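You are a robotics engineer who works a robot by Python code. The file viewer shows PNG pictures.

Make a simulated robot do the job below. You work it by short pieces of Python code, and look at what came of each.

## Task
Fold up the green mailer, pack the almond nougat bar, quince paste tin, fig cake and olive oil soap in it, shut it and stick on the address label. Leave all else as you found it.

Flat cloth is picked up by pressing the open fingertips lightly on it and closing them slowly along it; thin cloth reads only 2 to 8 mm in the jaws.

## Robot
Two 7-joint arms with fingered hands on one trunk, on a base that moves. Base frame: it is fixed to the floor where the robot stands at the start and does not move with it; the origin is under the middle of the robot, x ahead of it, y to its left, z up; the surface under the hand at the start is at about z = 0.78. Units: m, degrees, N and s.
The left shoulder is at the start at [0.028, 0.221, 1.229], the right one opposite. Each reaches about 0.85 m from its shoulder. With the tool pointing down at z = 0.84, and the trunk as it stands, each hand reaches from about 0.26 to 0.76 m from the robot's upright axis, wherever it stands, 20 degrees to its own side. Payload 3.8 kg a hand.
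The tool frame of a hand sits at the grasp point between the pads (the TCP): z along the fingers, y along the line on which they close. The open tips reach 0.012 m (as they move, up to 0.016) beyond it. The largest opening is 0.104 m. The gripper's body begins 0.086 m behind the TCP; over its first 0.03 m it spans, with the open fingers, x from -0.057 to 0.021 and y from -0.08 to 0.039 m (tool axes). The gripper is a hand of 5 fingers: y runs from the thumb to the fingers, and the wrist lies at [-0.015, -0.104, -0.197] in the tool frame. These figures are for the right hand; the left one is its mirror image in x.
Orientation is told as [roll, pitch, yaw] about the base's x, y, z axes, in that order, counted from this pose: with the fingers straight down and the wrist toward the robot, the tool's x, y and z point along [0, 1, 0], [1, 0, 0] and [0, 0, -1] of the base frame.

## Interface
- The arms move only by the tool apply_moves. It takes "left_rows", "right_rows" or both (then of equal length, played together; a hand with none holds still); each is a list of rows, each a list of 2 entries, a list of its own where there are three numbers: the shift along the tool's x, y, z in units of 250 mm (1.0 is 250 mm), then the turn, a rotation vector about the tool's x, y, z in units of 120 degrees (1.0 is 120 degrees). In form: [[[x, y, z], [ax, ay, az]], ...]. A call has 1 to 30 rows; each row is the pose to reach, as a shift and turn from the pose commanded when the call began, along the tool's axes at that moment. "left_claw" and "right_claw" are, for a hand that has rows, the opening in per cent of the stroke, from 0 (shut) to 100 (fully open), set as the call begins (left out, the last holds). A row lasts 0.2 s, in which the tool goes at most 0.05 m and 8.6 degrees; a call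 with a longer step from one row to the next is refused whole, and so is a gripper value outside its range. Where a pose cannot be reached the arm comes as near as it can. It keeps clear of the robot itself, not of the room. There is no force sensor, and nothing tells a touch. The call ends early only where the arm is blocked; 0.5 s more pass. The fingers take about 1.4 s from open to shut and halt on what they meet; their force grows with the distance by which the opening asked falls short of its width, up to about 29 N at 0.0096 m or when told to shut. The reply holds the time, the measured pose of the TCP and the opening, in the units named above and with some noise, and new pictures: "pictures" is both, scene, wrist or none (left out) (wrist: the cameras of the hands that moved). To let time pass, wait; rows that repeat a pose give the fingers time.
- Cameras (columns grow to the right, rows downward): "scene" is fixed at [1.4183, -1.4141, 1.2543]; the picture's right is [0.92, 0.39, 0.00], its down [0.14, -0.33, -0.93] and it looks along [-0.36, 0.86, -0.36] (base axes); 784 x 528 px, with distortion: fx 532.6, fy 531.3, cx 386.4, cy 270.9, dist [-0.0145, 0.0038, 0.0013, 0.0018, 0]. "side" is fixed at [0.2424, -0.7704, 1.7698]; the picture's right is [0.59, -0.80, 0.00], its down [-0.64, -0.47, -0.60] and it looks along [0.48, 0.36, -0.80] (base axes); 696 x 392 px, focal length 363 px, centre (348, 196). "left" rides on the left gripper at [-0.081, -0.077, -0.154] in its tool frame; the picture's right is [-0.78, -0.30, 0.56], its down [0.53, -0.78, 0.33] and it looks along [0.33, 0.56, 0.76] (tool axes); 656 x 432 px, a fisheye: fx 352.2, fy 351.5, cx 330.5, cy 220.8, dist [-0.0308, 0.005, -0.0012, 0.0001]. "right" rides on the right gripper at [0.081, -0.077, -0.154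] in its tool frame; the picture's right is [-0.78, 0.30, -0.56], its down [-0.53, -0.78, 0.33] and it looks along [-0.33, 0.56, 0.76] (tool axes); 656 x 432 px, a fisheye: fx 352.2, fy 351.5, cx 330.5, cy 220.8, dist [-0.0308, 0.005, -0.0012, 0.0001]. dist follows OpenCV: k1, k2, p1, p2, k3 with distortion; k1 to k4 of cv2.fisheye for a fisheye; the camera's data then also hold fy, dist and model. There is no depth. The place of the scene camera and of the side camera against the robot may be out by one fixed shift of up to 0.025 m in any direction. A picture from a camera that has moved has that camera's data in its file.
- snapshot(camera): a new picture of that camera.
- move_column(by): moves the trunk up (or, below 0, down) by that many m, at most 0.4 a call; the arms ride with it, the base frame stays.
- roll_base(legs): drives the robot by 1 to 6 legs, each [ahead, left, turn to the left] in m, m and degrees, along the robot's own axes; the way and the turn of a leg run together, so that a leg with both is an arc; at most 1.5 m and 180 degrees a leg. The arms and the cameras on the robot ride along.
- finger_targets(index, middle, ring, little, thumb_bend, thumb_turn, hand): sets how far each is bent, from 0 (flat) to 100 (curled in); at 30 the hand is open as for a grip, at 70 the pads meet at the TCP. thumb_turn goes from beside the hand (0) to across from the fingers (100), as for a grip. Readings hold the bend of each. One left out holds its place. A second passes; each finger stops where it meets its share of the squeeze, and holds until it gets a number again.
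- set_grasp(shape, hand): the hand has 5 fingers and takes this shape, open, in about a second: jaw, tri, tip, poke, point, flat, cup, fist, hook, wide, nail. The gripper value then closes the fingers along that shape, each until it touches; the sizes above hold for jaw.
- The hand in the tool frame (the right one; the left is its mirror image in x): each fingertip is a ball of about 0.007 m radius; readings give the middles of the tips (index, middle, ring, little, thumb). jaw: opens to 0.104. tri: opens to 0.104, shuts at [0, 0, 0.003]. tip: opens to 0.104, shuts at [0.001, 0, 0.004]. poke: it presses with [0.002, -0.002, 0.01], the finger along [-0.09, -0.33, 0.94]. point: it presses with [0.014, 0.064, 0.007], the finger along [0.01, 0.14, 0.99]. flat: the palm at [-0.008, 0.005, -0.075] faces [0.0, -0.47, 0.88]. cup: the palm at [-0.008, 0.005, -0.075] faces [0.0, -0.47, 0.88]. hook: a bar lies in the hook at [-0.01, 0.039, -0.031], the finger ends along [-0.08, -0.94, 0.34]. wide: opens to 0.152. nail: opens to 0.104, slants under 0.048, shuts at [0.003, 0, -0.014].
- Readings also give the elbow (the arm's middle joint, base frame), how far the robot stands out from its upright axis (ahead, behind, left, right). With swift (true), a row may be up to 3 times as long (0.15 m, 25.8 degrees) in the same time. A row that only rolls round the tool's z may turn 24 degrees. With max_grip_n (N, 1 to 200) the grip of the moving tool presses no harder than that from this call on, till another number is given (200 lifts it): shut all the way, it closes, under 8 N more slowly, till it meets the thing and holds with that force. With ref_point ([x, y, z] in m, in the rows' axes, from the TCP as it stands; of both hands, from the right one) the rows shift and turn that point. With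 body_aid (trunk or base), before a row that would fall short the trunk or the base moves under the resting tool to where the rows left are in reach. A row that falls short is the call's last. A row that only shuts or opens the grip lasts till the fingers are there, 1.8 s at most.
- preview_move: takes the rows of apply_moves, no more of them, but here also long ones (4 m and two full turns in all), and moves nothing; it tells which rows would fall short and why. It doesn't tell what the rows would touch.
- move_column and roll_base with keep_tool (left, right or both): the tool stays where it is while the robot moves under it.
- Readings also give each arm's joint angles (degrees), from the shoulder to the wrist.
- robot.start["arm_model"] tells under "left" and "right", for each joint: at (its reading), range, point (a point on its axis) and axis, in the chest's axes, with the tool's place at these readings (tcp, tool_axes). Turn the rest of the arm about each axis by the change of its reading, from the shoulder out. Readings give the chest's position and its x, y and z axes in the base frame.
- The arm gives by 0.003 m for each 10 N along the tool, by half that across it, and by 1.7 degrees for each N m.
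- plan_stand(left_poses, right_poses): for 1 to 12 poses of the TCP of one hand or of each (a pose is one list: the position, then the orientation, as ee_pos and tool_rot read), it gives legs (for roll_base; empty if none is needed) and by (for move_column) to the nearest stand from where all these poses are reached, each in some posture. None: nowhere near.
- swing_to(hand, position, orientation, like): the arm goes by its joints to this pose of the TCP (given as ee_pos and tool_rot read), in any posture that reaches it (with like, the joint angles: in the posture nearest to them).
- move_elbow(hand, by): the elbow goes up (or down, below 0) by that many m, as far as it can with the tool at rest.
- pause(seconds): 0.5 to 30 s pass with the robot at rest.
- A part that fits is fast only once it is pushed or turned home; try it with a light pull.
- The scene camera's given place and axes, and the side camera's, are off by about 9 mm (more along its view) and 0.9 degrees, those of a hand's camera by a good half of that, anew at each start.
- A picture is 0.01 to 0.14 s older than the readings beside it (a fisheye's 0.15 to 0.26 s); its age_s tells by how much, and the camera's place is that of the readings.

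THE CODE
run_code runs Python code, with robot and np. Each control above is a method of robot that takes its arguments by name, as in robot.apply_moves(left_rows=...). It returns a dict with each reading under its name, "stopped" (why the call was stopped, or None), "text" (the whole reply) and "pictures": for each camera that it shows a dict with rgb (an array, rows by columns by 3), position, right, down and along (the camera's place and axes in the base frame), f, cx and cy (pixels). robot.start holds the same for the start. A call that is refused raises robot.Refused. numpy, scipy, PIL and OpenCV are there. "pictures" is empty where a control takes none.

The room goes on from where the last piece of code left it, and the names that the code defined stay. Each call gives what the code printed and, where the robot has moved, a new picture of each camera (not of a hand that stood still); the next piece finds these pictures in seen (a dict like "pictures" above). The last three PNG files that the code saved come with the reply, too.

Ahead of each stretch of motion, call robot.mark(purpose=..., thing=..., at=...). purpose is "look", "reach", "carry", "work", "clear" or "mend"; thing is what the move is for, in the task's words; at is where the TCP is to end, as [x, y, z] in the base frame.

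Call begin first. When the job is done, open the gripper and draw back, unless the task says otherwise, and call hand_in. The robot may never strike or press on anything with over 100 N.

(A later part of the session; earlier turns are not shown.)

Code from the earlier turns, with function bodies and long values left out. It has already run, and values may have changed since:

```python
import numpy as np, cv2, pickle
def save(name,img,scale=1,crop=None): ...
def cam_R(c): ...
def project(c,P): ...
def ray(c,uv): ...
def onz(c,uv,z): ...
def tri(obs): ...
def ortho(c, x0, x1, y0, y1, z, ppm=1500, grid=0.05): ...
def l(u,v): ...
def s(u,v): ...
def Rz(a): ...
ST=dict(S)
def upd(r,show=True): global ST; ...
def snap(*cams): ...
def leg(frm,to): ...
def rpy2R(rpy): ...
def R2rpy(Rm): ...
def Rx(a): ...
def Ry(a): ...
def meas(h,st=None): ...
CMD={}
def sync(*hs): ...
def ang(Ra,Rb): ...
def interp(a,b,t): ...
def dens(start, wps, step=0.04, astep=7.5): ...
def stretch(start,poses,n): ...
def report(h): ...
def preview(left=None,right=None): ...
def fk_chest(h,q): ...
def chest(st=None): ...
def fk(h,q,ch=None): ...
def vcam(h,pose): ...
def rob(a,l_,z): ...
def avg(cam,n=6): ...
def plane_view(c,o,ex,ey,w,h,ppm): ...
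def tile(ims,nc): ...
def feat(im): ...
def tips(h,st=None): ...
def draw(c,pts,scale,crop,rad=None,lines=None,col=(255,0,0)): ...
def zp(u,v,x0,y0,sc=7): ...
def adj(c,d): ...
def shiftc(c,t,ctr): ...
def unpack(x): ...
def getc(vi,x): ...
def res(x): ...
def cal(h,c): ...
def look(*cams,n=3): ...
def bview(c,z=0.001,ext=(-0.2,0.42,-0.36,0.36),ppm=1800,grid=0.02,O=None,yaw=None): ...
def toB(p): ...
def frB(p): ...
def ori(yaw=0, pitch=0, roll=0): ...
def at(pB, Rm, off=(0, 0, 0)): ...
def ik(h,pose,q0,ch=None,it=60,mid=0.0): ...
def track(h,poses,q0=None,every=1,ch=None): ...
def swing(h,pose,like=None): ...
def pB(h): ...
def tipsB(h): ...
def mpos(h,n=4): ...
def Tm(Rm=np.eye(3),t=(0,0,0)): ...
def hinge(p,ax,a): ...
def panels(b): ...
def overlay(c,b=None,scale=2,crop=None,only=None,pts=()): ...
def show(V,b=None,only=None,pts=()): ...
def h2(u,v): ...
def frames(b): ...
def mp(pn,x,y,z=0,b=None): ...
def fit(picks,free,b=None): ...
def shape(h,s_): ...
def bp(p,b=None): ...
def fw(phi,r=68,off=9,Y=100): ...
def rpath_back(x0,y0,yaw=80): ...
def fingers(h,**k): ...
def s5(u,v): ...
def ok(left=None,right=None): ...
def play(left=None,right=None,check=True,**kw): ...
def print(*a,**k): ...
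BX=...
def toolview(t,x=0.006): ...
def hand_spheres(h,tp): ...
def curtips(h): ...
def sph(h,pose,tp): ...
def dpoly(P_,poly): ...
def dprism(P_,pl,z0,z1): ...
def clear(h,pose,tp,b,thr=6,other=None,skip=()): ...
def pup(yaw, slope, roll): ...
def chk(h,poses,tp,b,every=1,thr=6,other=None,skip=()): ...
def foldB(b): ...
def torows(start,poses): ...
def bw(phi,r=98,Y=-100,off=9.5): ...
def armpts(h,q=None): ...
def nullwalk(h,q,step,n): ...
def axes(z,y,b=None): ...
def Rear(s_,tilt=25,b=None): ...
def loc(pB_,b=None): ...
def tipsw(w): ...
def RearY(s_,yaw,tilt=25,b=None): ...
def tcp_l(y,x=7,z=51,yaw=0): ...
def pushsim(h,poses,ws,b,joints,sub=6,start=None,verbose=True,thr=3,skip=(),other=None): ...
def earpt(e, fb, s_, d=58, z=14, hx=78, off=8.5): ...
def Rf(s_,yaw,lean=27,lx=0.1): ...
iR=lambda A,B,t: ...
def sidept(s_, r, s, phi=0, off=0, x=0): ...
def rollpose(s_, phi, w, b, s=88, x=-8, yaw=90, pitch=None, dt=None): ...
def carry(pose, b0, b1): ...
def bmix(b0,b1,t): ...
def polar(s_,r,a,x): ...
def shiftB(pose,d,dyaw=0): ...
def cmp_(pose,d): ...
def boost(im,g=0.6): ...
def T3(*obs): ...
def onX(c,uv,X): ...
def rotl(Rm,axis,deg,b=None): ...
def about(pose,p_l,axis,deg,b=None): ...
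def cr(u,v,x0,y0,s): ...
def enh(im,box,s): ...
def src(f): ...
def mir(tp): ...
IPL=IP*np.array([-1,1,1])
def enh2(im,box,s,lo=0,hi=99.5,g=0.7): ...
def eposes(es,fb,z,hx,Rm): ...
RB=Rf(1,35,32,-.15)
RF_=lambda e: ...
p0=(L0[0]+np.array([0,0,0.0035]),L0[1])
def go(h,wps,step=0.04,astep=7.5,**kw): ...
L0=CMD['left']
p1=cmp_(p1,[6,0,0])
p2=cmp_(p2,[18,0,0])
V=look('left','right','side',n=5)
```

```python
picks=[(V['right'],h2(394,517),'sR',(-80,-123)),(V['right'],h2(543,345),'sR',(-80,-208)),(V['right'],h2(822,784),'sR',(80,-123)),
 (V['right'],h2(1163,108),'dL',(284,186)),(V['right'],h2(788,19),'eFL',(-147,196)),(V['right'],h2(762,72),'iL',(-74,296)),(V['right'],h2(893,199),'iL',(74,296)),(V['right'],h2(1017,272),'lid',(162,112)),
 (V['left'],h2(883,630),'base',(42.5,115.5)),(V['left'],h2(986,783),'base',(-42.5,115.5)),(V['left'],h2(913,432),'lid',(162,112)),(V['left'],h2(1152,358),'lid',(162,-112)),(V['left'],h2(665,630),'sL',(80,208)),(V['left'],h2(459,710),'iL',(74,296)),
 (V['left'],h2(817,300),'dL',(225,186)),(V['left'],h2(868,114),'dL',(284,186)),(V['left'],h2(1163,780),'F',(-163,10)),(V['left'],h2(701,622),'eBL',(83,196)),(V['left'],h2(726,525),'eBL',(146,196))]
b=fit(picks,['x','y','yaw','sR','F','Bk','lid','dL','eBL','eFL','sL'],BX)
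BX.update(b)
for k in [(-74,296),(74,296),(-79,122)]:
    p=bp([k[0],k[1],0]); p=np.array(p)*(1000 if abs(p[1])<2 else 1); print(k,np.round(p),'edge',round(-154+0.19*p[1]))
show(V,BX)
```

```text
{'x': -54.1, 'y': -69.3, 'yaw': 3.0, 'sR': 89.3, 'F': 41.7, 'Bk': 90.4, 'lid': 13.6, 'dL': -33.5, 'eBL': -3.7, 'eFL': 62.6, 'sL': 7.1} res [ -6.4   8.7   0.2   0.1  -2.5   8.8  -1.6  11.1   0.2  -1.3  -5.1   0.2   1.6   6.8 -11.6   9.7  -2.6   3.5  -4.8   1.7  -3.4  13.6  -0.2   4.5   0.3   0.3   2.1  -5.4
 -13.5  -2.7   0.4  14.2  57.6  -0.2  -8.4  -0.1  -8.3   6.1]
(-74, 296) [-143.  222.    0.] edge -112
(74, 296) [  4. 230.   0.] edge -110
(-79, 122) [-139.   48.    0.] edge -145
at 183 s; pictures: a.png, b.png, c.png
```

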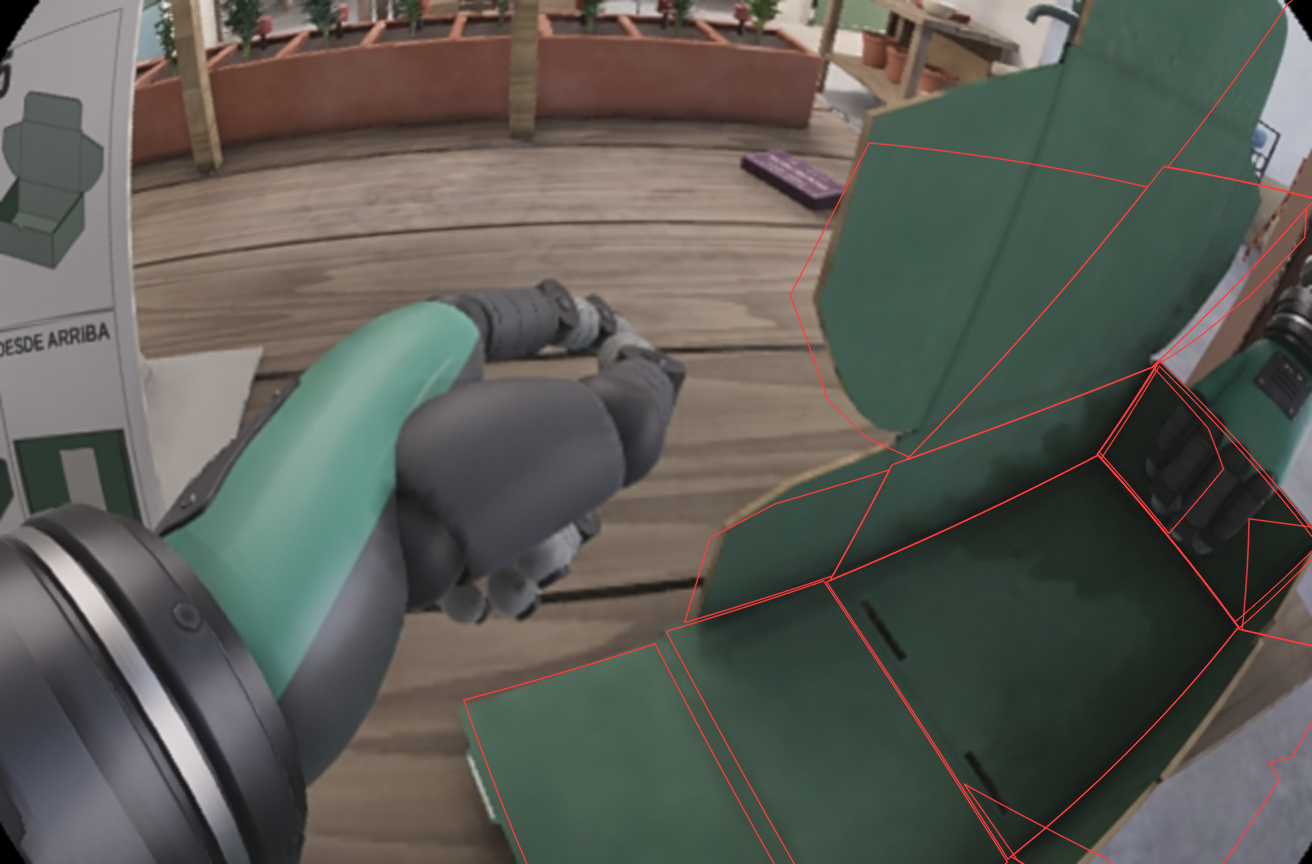

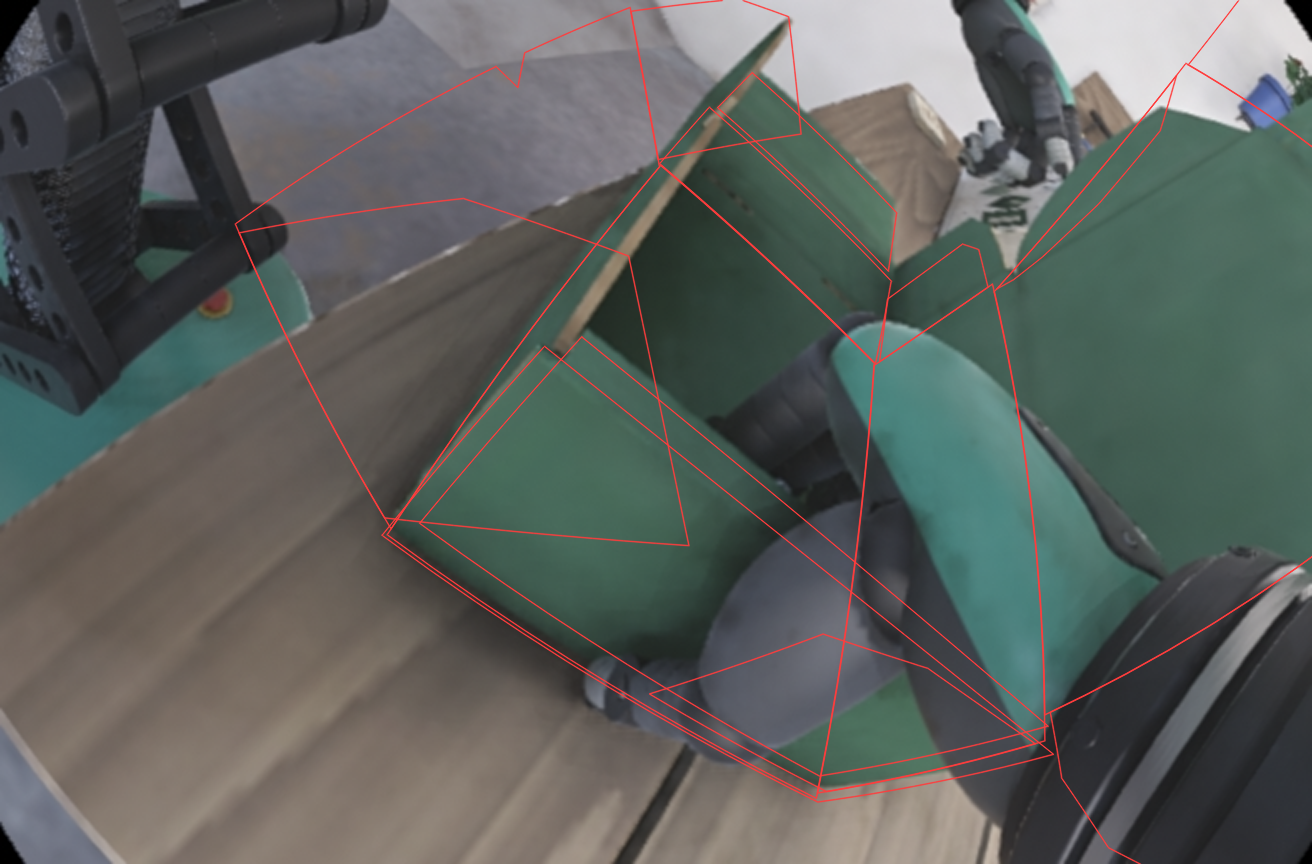

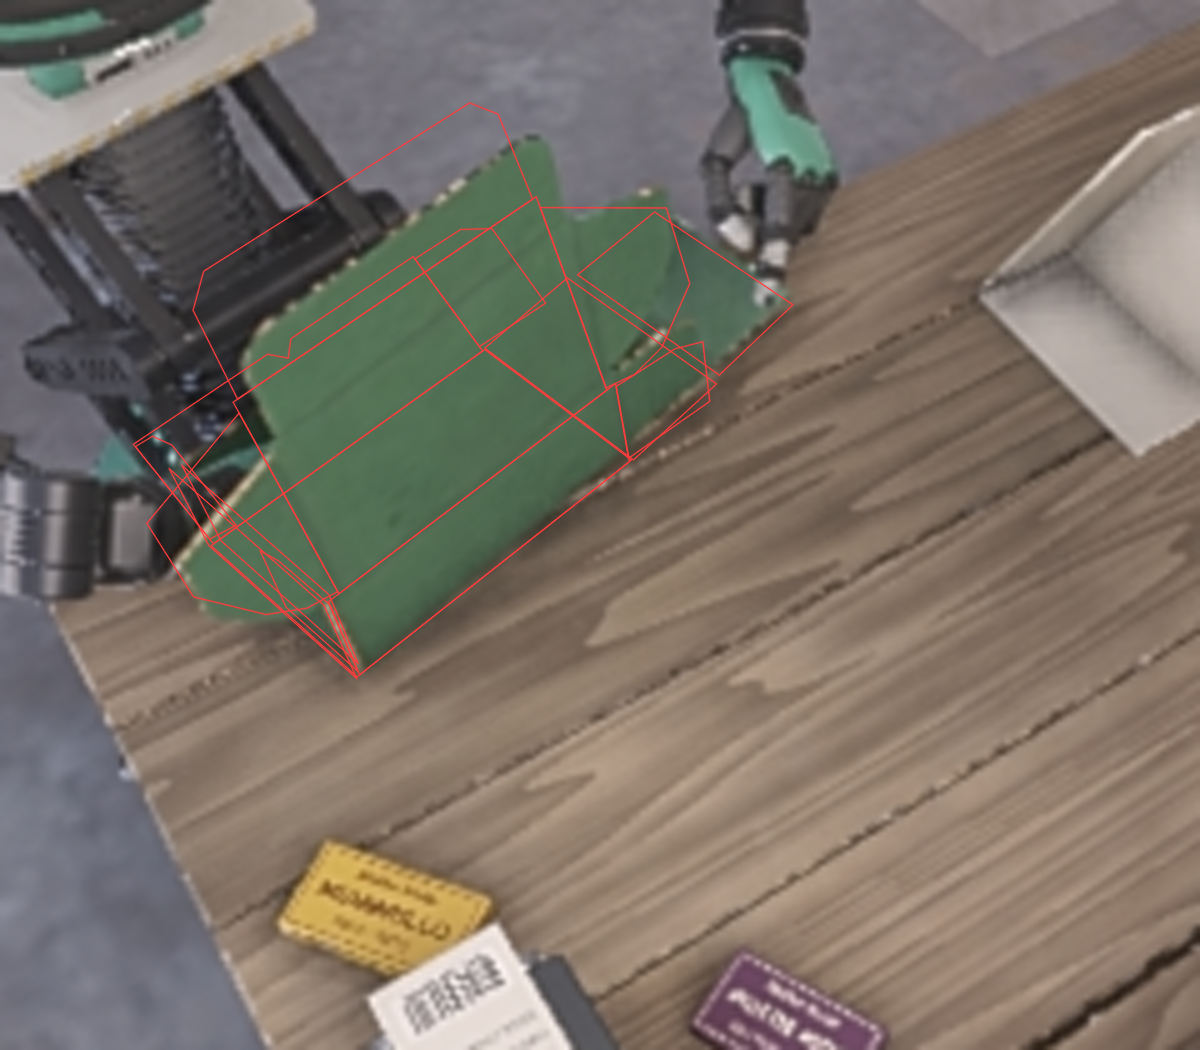

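```python
BX.update(F=91,Bk=88,lid=0,dL=0,eBL=0,eFL=0,sL=0,sR=90)
picks2=picks+[(V['side'],s5(361,668),'base',(79,-122)),(V['side'],s5(178,565),'dR',(284,-186)),(V['side'],s5(663,188),'dL',(284,186))]
b=fit(picks2,['x','y','z','yaw','roll','pitch','sR','F','Bk','sL'],BX)
BX.update(b)
for k in [(-74,296),(74,296)]: print(k,np.round(mp('iL',k[0],k[1])*1000 if abs(mp('iL',k[0],k[1])[1])<2 else mp('iL',k[0],k[1])))
show(V,BX)
```

```text
{'x': -56.0, 'y': -65.2, 'z': 10.7, 'yaw': 3.4, 'roll': 2.7, 'pitch': 0.1, 'sR': 87.5, 'F': 88.0, 'Bk': 88.2, 'sL': 0.7} res [ -2.    0.3  -0.1  -0.1   1.4   1.4   0.3   0.4  -1.2   0.3  -5.1  -3.8   1.3   2.3  -0.7   2.8   0.8   0.1   1.8   1.    1.2   1.   -0.9   1.2  -2.5   0.6  -4.   -0.2
  -3.4   8.8   1.3  -1.1  55.  -66.4  -6.1  -0.9  -2.5  -2.6  -0.    0.1  -0.1  -0.9   0.8  -0.6]
(-74, 296) [-147.  225.   27.]
(74, 296) [  0. 234.  27.]
at 183 s; pictures: a.png, b.png, c.png
```

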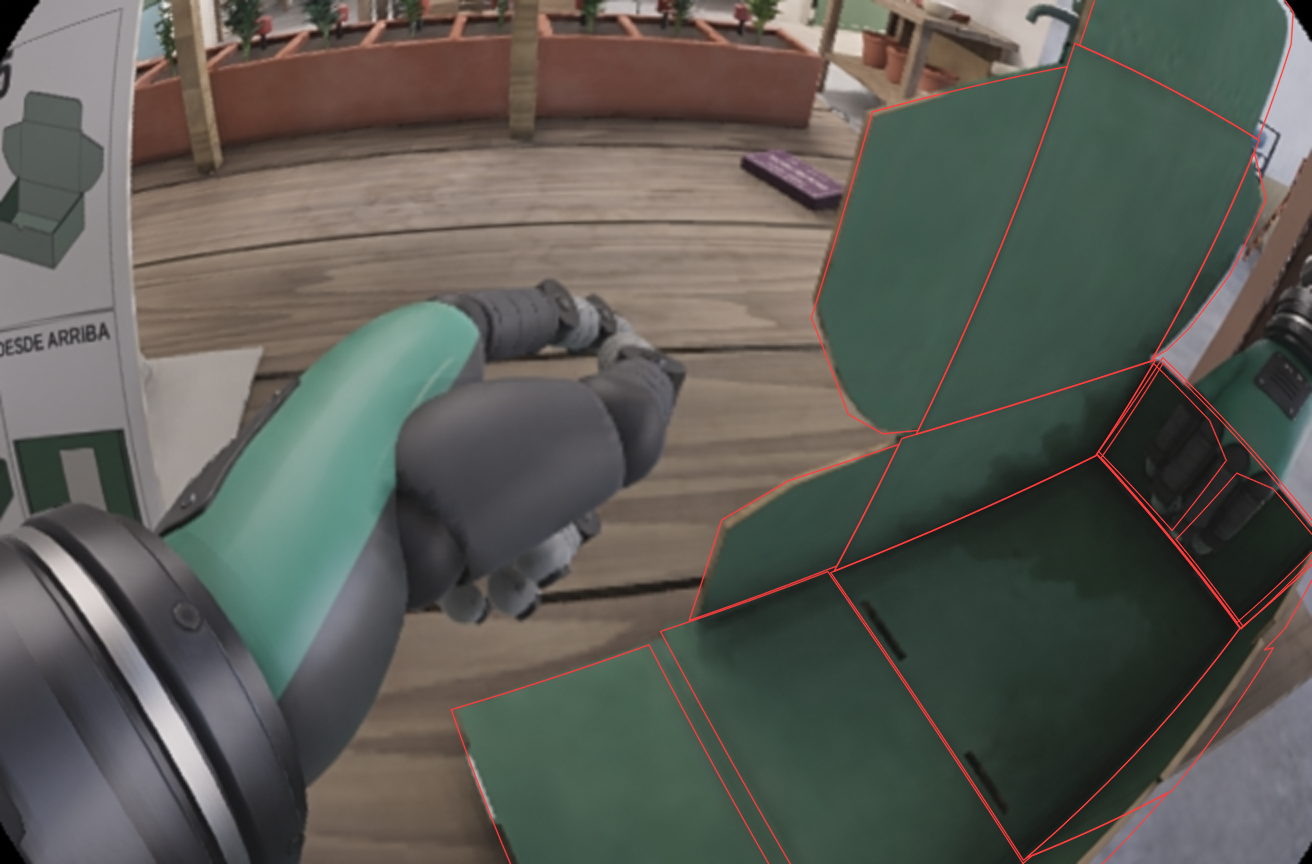

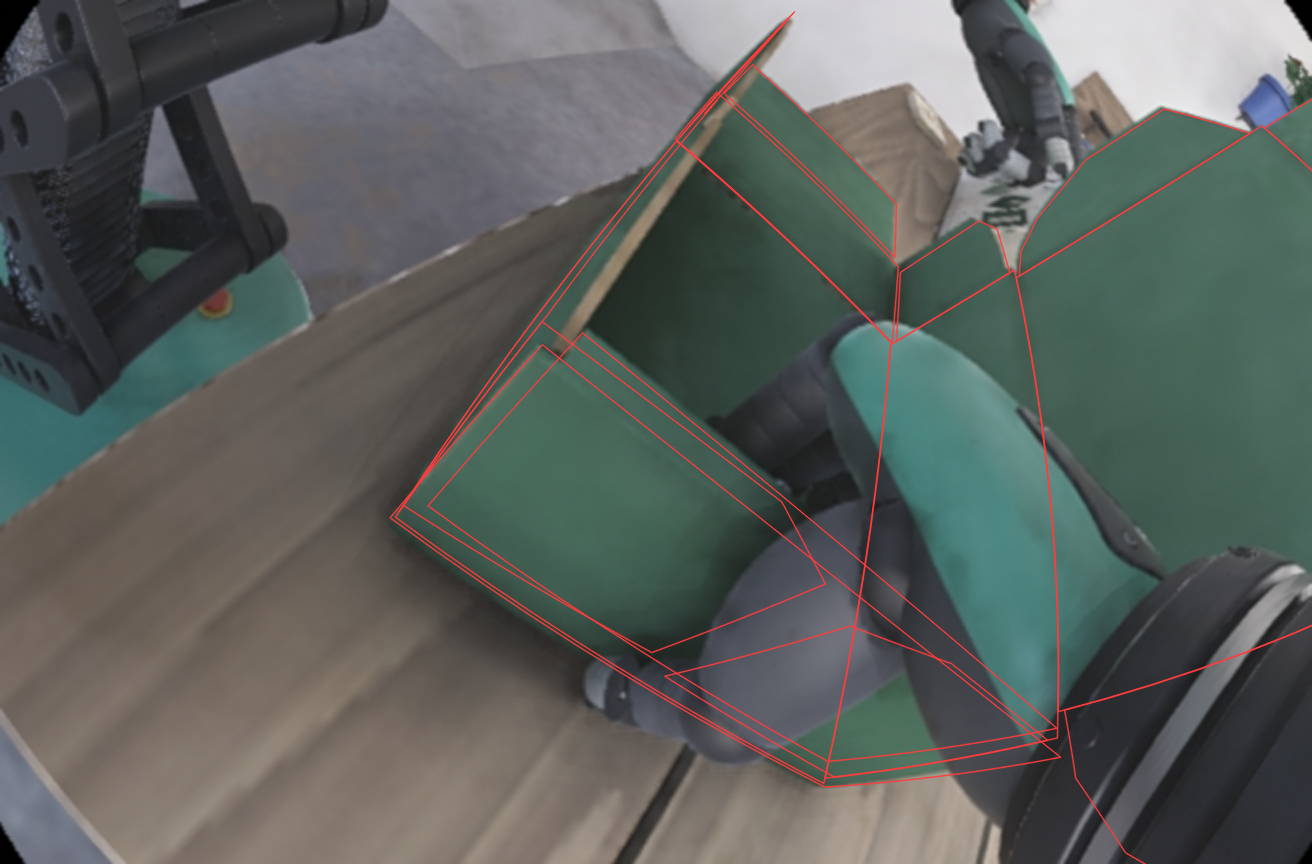

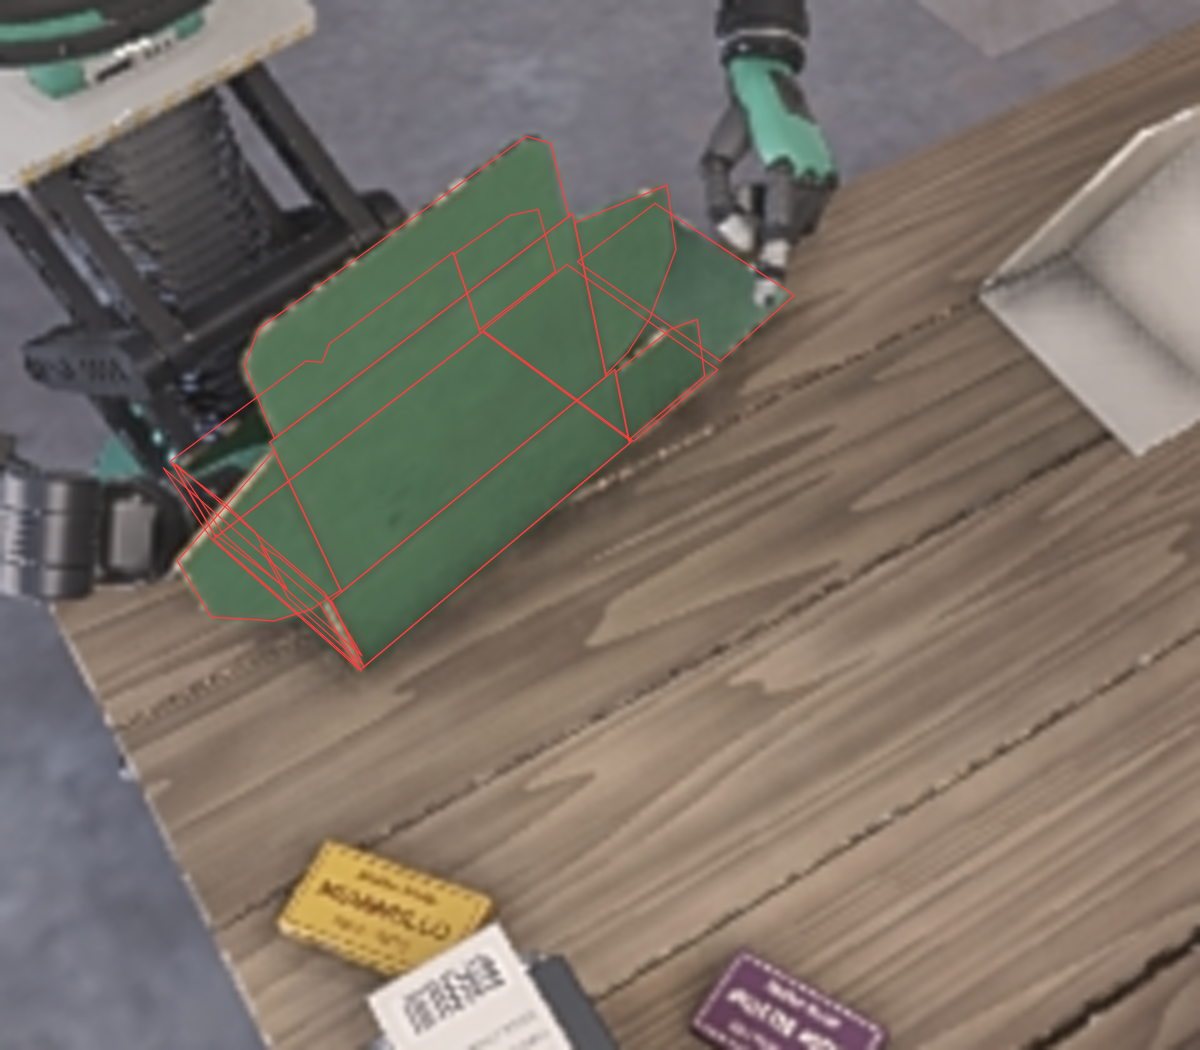

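```python
r3=[cmp_(CMD['right'],[0,0,6])]
robot.mark(purpose='clear',thing='green mailer: right inner panel',at=[float(v) for v in r3[-1][0]])
play(right=r3)
fingers('right',index=62,middle=62,ring=62,little=62)
print(np.round([loc(t) for t in tipsB('right')],1)); report('right')
V=look('left','right','side',n=8)
save('a.png',boost(V['left']['rgb'],0.55),5,(500,160,656,340))
save('b.png',boost(V['right']['rgb'],0.7),2)
save('c.png',boost(V['left']['rgb'],0.6),2)
```

```text
right t=184.0 pos [ 0.5912 -0.031   0.7983] err mm [-0.6  1.   0.8] ang 0.6 w 0.011 q [45.5, 49.1, -36.8, 96.2, 101.2, -80.9, -70.0]
[69.0, 62.0, 62.0, 63.0, 55.0, 100.0] [[0.0076, 0.0085, 0.0042], [-0.0095, 0.0187, 0.0028], [-0.0268, 0.0179, 0.0001], [-0.0434, 0.0197, -0.0128], [0.0, -0.0292, 0.0031]]
[[ -21.   -89.6   15.6]
 [  -4.8  -78.4   18.7]
 [  12.6  -78.2   21.2]
 [  29.2  -77.2   34.2]
 [ -10.3 -126.2   10.3]]
right t=185.3 pos [ 0.5925 -0.0318  0.7973] err mm [ 0.7  0.2 -0.2] ang 0.3 w 0.0239 q [45.4, 49.0, -36.8, 96.0, 101.4, -80.9, -70.3]
at 185 s; pictures: scene, right, side, a.png, b.png, c.png
```

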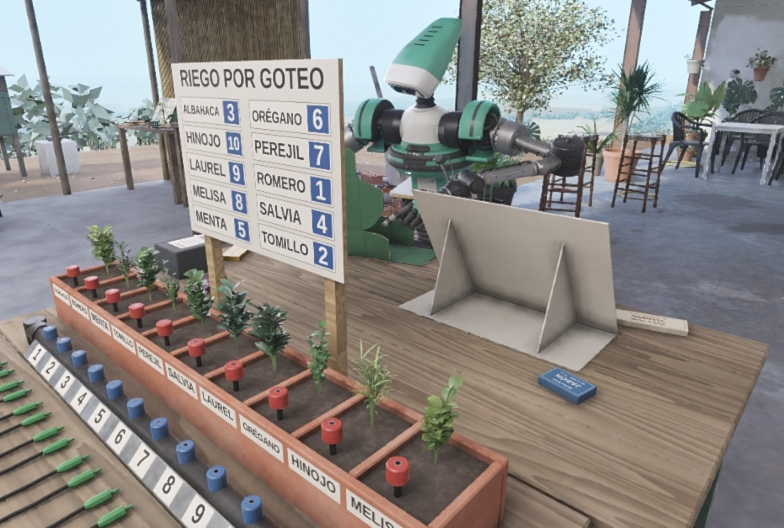

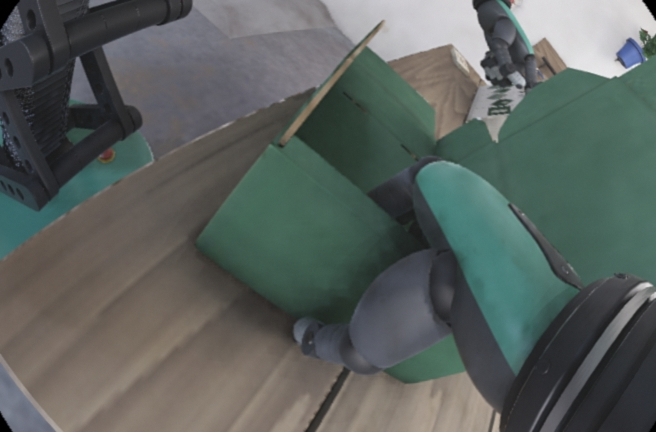

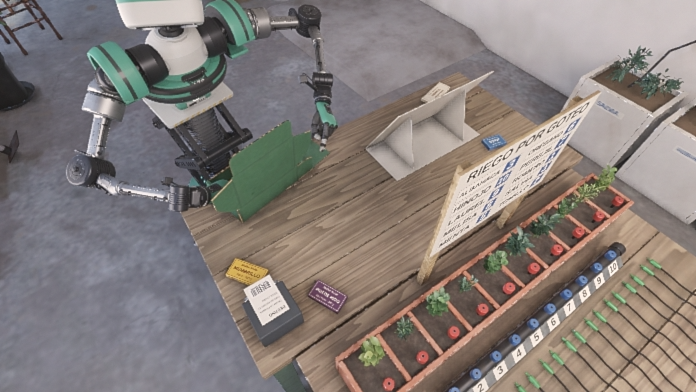

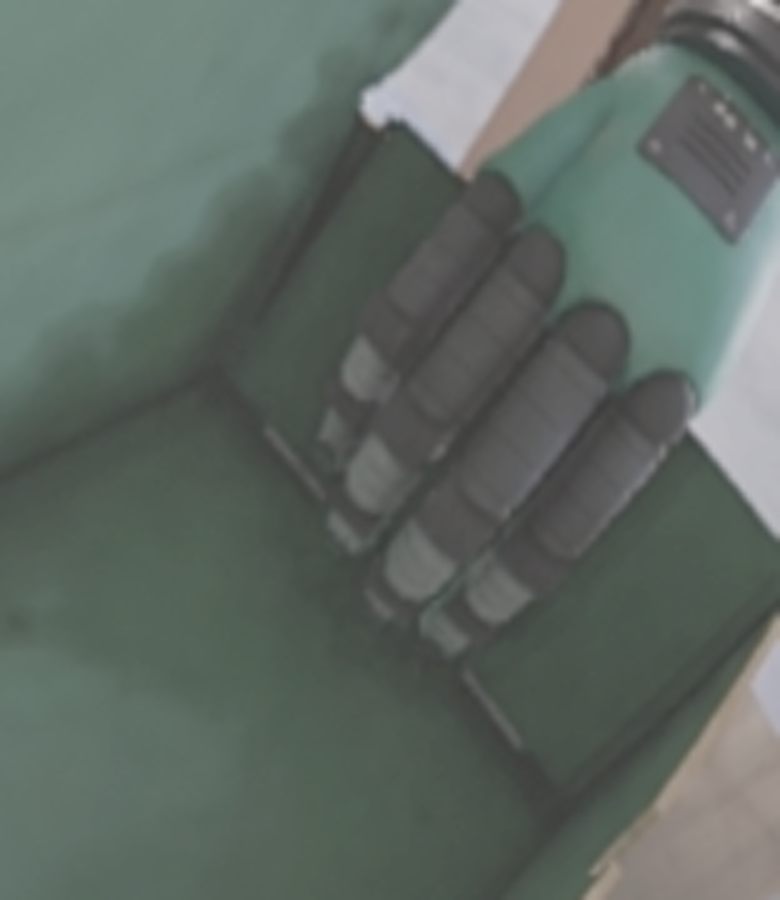

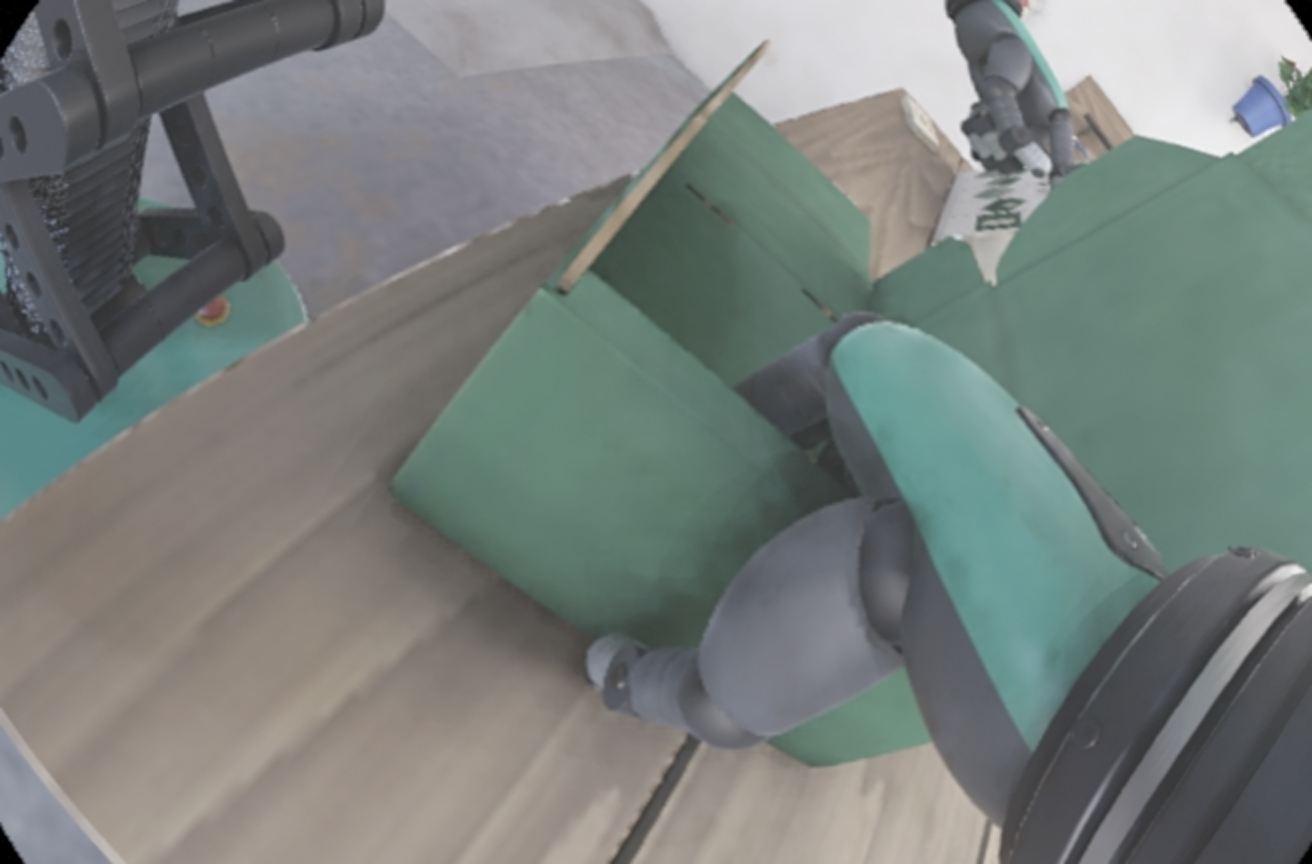

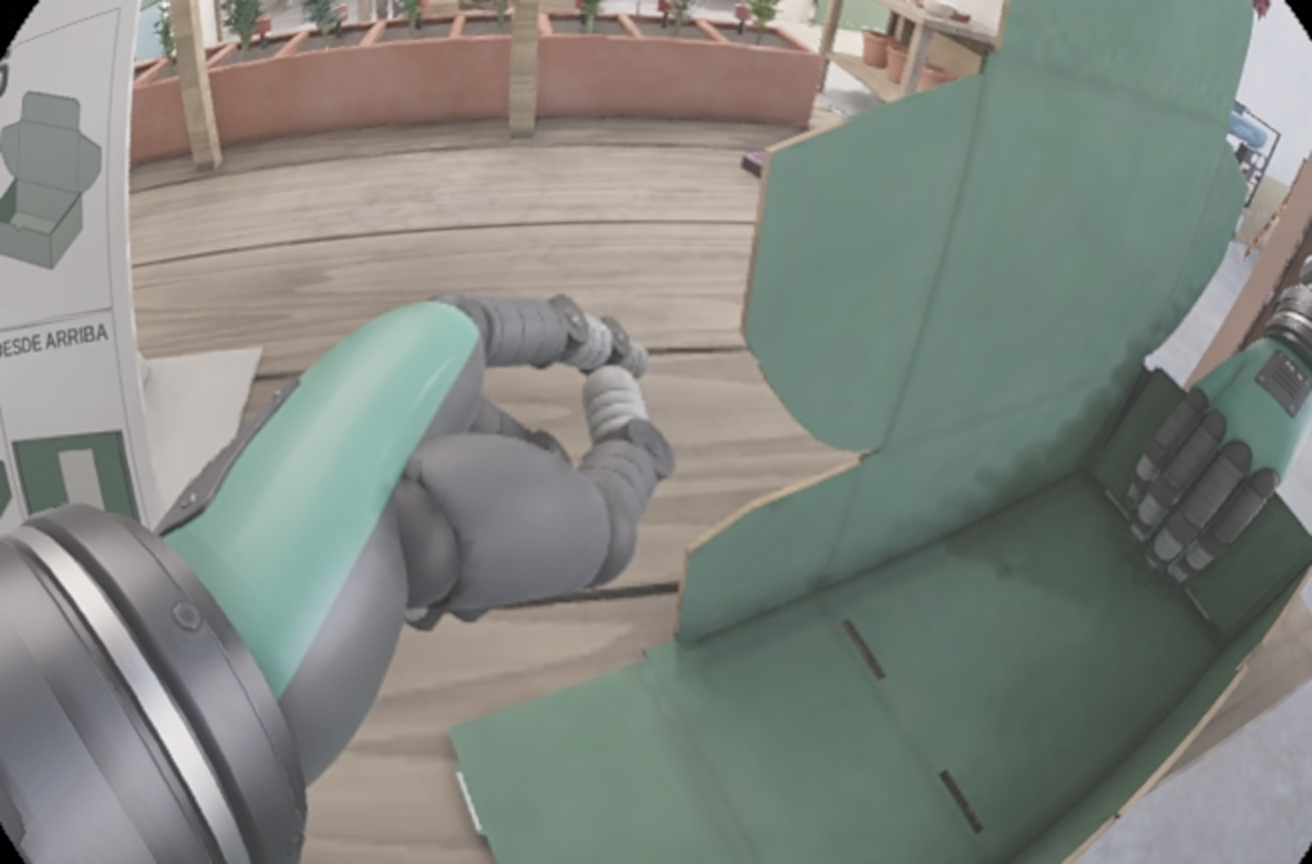

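```python
print(ST['left_bend'],ST['left_fingertips'],ST['left_shape'])
picks=[(V['right'],h2(392,488),'sR',(-80,-123)),(V['right'],h2(543,286),'sR',(-80,-208)),(V['right'],h2(815,766),'sR',(80,-123)),
 (V['right'],h2(1137,137),'dL',(284,186)),(V['right'],h2(767,42),'eFL',(-147,196)),(V['right'],h2(734,93),'iL',(-74,296)),(V['right'],h2(868,218),'iL',(74,296)),(V['right'],h2(994,284),'lid',(162,112)),
 (V['left'],h2(864,649),'base',(42.5,115.5)),(V['left'],h2(961,801),'base',(-42.5,115.5)),(V['left'],h2(880,452),'lid',(162,112)),(V['left'],h2(1146,360),'lid',(162,-112)),(V['left'],h2(645,651),'sL',(80,208)),(V['left'],h2(450,728),'iL',(74,296)),
 (V['left'],h2(744,335),'dL',(225,186)),(V['left'],h2(768,152),'dL',(284,186)),(V['left'],h2(1242,664),'F',(-163,-10)),(V['left'],h2(1119,815),'F',(-163,120)),(V['left'],h2(677,638),'eBL',(83,196)),(V['left'],h2(688,553),'eBL',(146,196))]
b=fit(picks[:16]+picks[18:],['x','y','z','yaw','roll','pitch','sR','F','Bk','sL'],dict(BX,z=2,roll=0))
BX.update(b)
c=V['left']
for uv in [(268,428),(322,497),(467,672),(520,748)]:
    print(np.round(loc(toB(onz(c,cr(*uv,500,160,5),0.779+0.0055))*1000),1))
show(V,BX)
```

```text
[28.0, 100.0, 100.0, 100.0, 98.0, 87.0] [[-0.0145, 0.0627, 0.0001], [0.0101, -0.0074, -0.0574], [0.0245, -0.0103, -0.0631], [0.0366, -0.0104, -0.0669], [-0.0171, 0.0305, -0.0264]] point
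{'x': -58.3, 'y': -61.4, 'z': 3.4, 'yaw': 2.5, 'roll': -0.5, 'pitch': 0.2, 'sR': 86.6, 'F': 89.7, 'Bk': 84.5, 'sL': 0.4} res [-2.  -0.8  0.2  0.1  0.6  1.2  0.3 -0.5 -1.   1.3 -2.4 -1.2  0.9  3.1 -0.8  2.9  1.6 -0.8  2.5  0.1  0.6 -0.1 -1.1  0.1 -0.3  0.3 -1.8 -0.  -1.5  7.2  1.  -1.  -2.5
  1.  -1.3 -4.7]
[  55.6 -101.3    5.5]
[ 31.8 -99.8   5.5]
[ -28.8 -102.1    5.5]
[ -53.3 -100.8    5.5]
at 185 s; pictures: a.png, b.png, c.png
```

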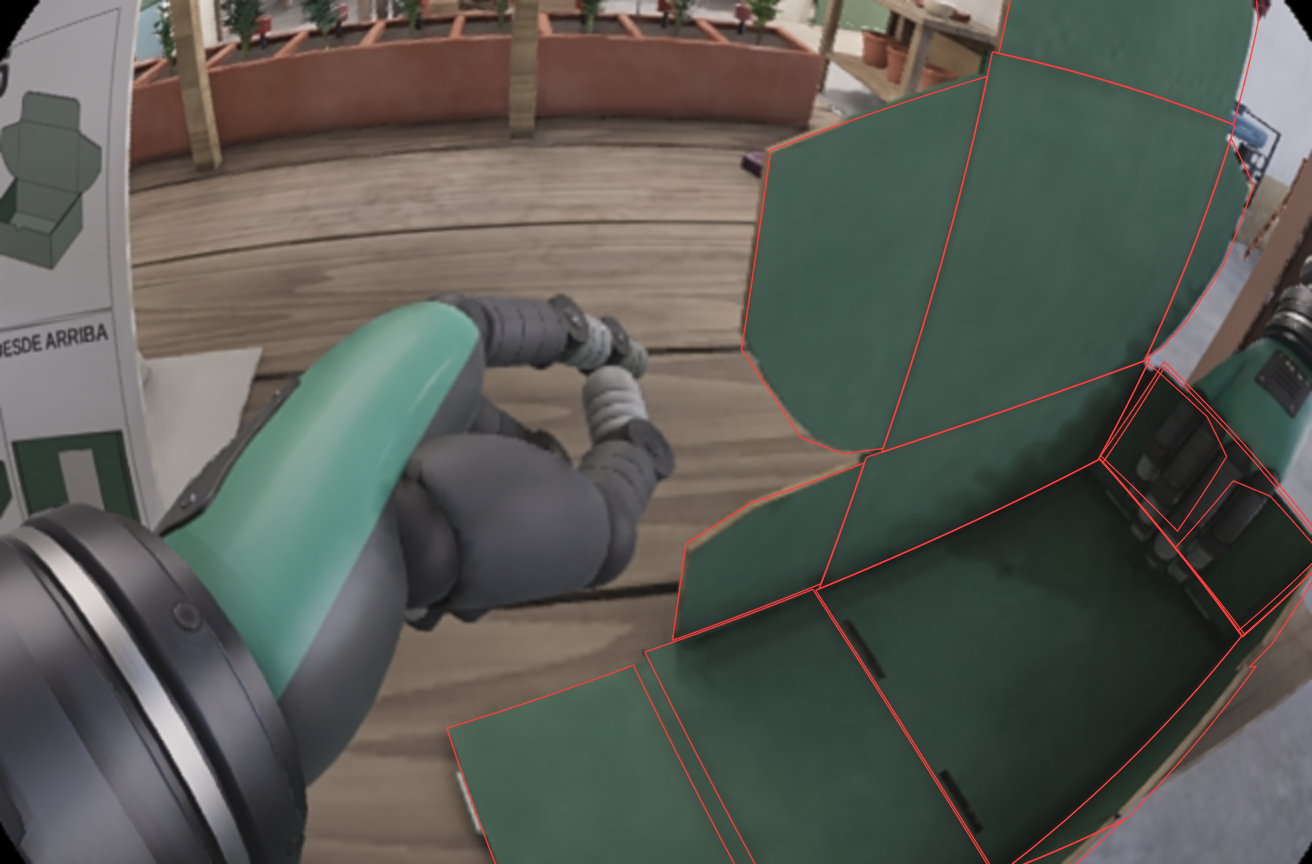

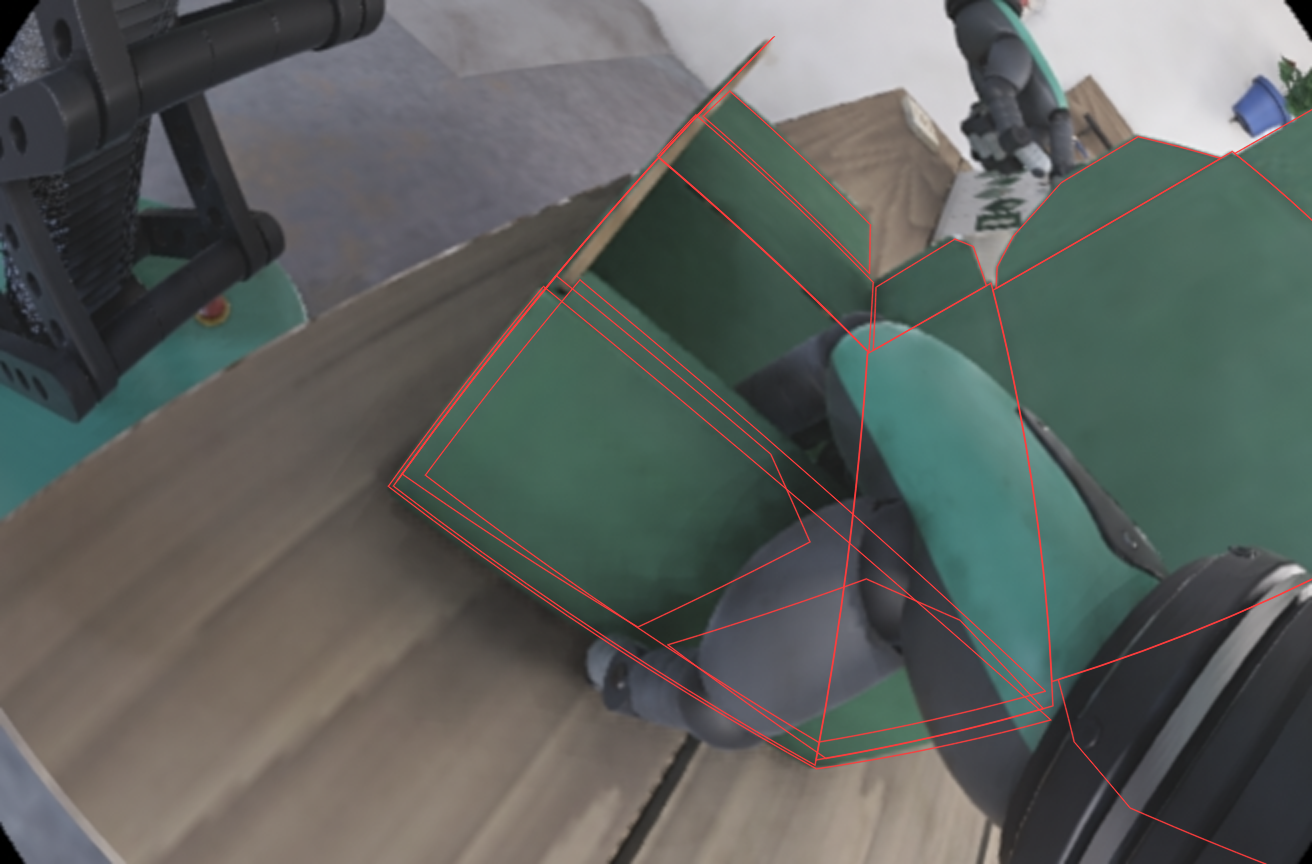

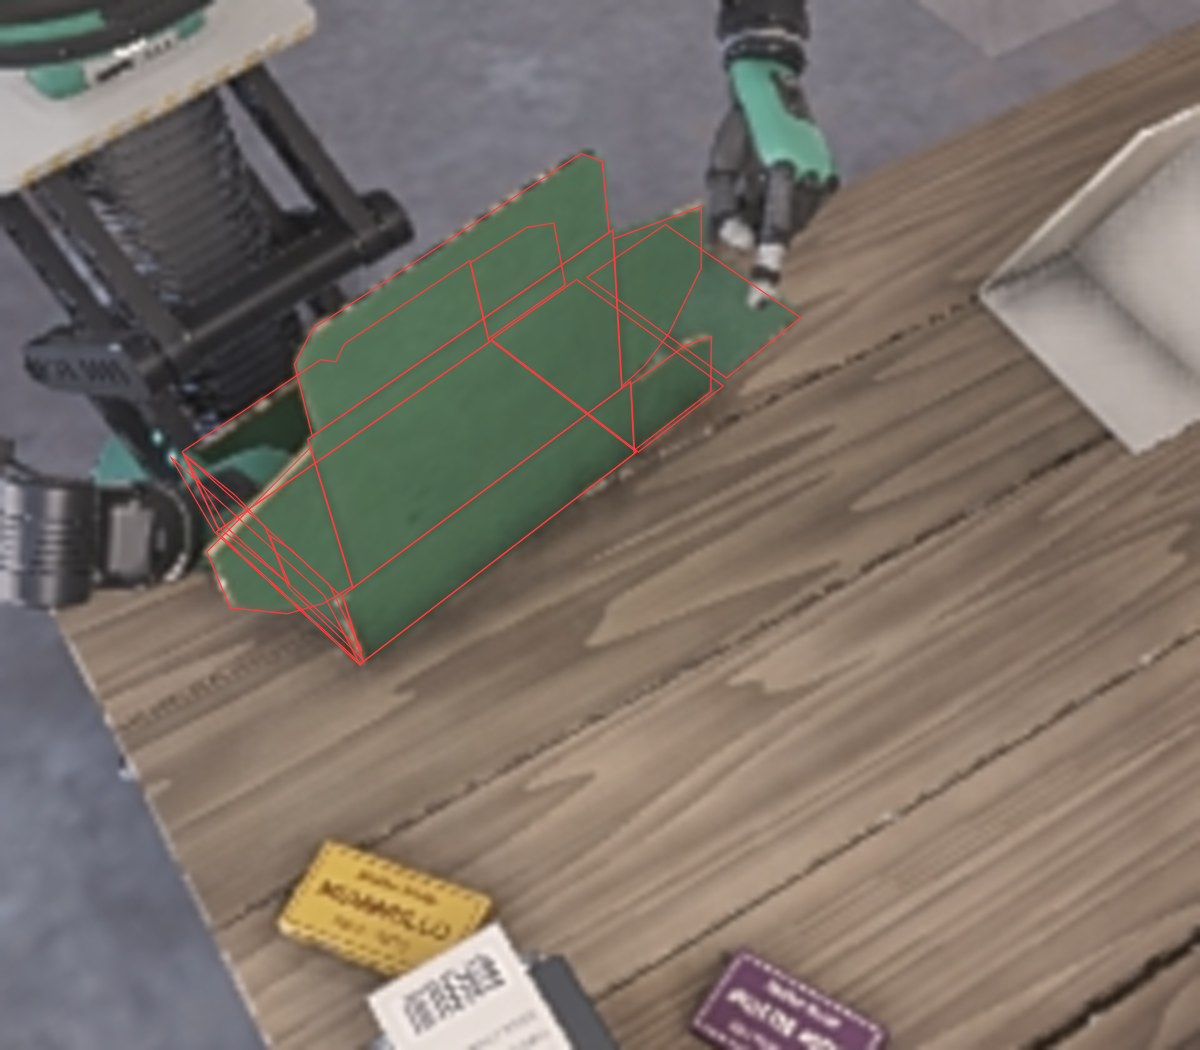

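```python
BX.update(z=2.5,roll=0,pitch=0,iR=168)
tp=np.array(curtips('right')); print(np.round(tp,1))
print(np.round([loc(t) for t in tipsB('right')],1))
rp=at(bp([-9,-131.5,21]),ori(97,8),np.array([0,-0.020,0.003]))
print(np.round((rp[0]-CMD['right'][0])*1000,1))
print(clear('right',rp,tp,BX,thr=10))
tpc=np.array([[6.5,2,3],[-11,2,3],[-27.5,7,0],[-42,12,-12],[0,-20,3]])
bl=dict(BX,sR=90,iR=180,Bk=88)
print(clear('right',rp,tpc,bl,thr=10))
oth=(rp,tpc)
RP=ori(BX['yaw']-35,0)
pr=lambda z,y=-116.5,x=-59: at(bp([x,y,z]),RP,IPL)
lw=[at(bp([40,170,150]),iR(CMD['left'][1],RP,0.3),IPL),at(bp([-40,20,150]),iR(CMD['left'][1],RP,0.8),IPL),pr(135,-95),pr(112)]
seq=dens(CMD['left'],lw)
print(len(seq), np.round(loc(toB(CMD['left'][0]+CMD['left'][1]@IPL)*1000)))
chk('left',seq+[pr(96)],'point',BX,thr=14,other=oth)
track('left',seq,every=3)
```

```text
[[  7.6   8.5   4.2]
 [ -9.5  18.7   2.8]
 [-26.8  17.9   0.1]
 [-43.4  19.7 -12.8]
 [  0.  -29.2   3.1]]
[[ -17.4  -93.8   15.6]
 [  -1.4  -82.3   18.7]
 [  15.9  -81.9   21.2]
 [  32.5  -80.6   34.2]
 [  -6.2 -130.3   10.3]]
[-9.2  2.7  8.2]
{'indexT/iR': -8, 'index2/iR': -4, 'ringT/iR': 3, 'middleT/iR': 3, 'indexT/eFR': 5, 'index2/eFR': 7, 'thumbT/sR': 8, 'middle2/iR': 8, 'littleT/iR': 8, 'ring2/iR': 9, 'thumb2/sR': 10}
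{'indexT/iR': -3, 'indexT/eFR': -2, 'middleT/eFR': -1, 'middleT/iR': -1, 'thumbT/sR': 0, 'index2/iR': 0, 'index2/eFR': 1, 'middle2/eFR': 3, 'middleT/eBR': 3, 'thumb2/sR': 3, 'middle2/iR': 3, 'indexT/sR': 4, 'ringT/iR': 4, 'middleT/sR': 6, 'thumbT/eFR': 7, 'middle2/eBR': 7, 'index2/sR': 7, 'thumbT/iR': 7, 'ringT/eBR': 8, 'thumbT/eBR': 9, 'ring2/iR': 9, 'littleT/iR': 9, 'thumb2/eFR': 10, 'middle2/sR': 10, 'little1/iR': 10, 'little2/iR': 10}
11 [122. 207. 127.]
left 0 {'indexT/dL': 6, 'index2/dL': 7}
left 9 {'indexT/OTHER': 9, 'index2/OTHER': 14}
left 10 {'indexT/OTHER': 4, 'index2/OTHER': 5}
left 11 {'indexT/iR': 0, 'indexT/eFR': 4, 'index2/OTHER': 5, 'indexT/sR': 6, 'index2/iR': 8, 'indexT/OTHER': 8, 'index2/eFR': 11, 'index2/sR': 12, 'index1/OTHER': 12}
0 [ 61  80 -61 124  81 -28  46] err 0.0000 elbow [-396.  504.  285.] wrist [-136.  305.  249.]
3 [ 66  76 -59 139  64 -47  58] err 0.0000 elbow [-378.  499.  282.] wrist [-190.  229.  299.]
6 [ 77  44 -67 140  51 -81  65] err 0.0001 elbow [-251.  405.  242.] wrist [-231.   89.  333.]
9 [ 85  15 -77 123  46 -93  67] err 0.0000 elbow [-185.  269.  248.] wrist [-239.  -44.  333.]
10 [ 83  12 -80 119  43 -90  68] err 0.0000 elbow [-185.  251.  239.] wrist [-238.  -66.  310.]
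at 185 s; pictures: none, as the robot has not moved
```

```python
pr=lambda z,y=-116.5,x=-62: at(bp([x,y,z]),RP,IPL)
lw=[at(bp([70,222,135]),iR(CMD['left'][1],RP,0.1),IPL),at(bp([10,160,145]),iR(CMD['left'][1],RP,0.35),IPL),at(bp([-55,20,145]),iR(CMD['left'][1],RP,0.8),IPL),pr(128,-95,-66),pr(112)]
seq=dens(CMD['left'],lw)
chk('left',seq,'point',BX,thr=14,other=oth)
robot.mark(purpose='reach',thing='green mailer: ridge of the right wall',at=[float(v) for v in seq[-1][0]])
R0=CMD['right']
rs=[(R0[0]+(rp[0]-R0[0])*t,iR(R0[1],rp[1],t)) for t in (0.33,0.66,1.0)]
play(left=seq,right=rs,pad='end')
robot.mark(purpose='work',thing='green mailer: right inner panel',at=[float(v) for v in rp[0]])
fingers('right',index=77,middle=74,ring=69,little=66,thumb_bend=65)
print(np.round([loc(t) for t in tipsB('right')],1)); print(np.round(loc(tipsB('left')[0]),1))
V=look('left','right','side',n=8)
save('a.png',boost(V['left']['rgb'],0.6),2)
save('b.png',boost(V['right']['rgb'],0.7),2)
```

```text
left 10 {'indexT/OTHER': 12}
left 11 {'indexT/OTHER': 7, 'index2/OTHER': 8}
left hand would fall short: row 6, 7 (row 6: joint 4 at its end (1 is at the shoulder); short by 0.012 m and 2.0 degrees; another posture of the arm reaches the last pose; with body_aid the robot looks for a place from which the rows are in reach)
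left fingertips at the last pose, as now bent (base frame): [[0.583, 0.022, 0.89], [0.647, 0.06, 0.947], [0.66, 0.052, 0.953], [0.669, 0.044, 0.957], [0.601, 0.048, 0.917]]
right fingertips at the last pose, as now bent (base frame): [[0.592, -0.021, 0.803], [0.6, -0.038, 0.806], [0.6, -0.056, 0.808], [0.6, -0.072, 0.821], [0.554, -0.028, 0.798]]
Traceback (most recent call last):
  File "code142", line 9, in <module>
    play(left=seq,right=rs,pad='end')
    ~~~~^^^^^^^^^^^^^^^^^^^^^^^^^^^^^
  File "code36", line 14, in play
    ok(sub(L_),sub(R_))
    ~~^^^^^^^^^^^^^^^^^
  File "code36", line 6, in ok
    print(t_); raise RuntimeError('out of reach')
               ^^^^^^^^^^^^^^^^^^^^^^^^^^^^^^^^^^
RuntimeError: out of reach
at 185 s; pictures: scene, side
```

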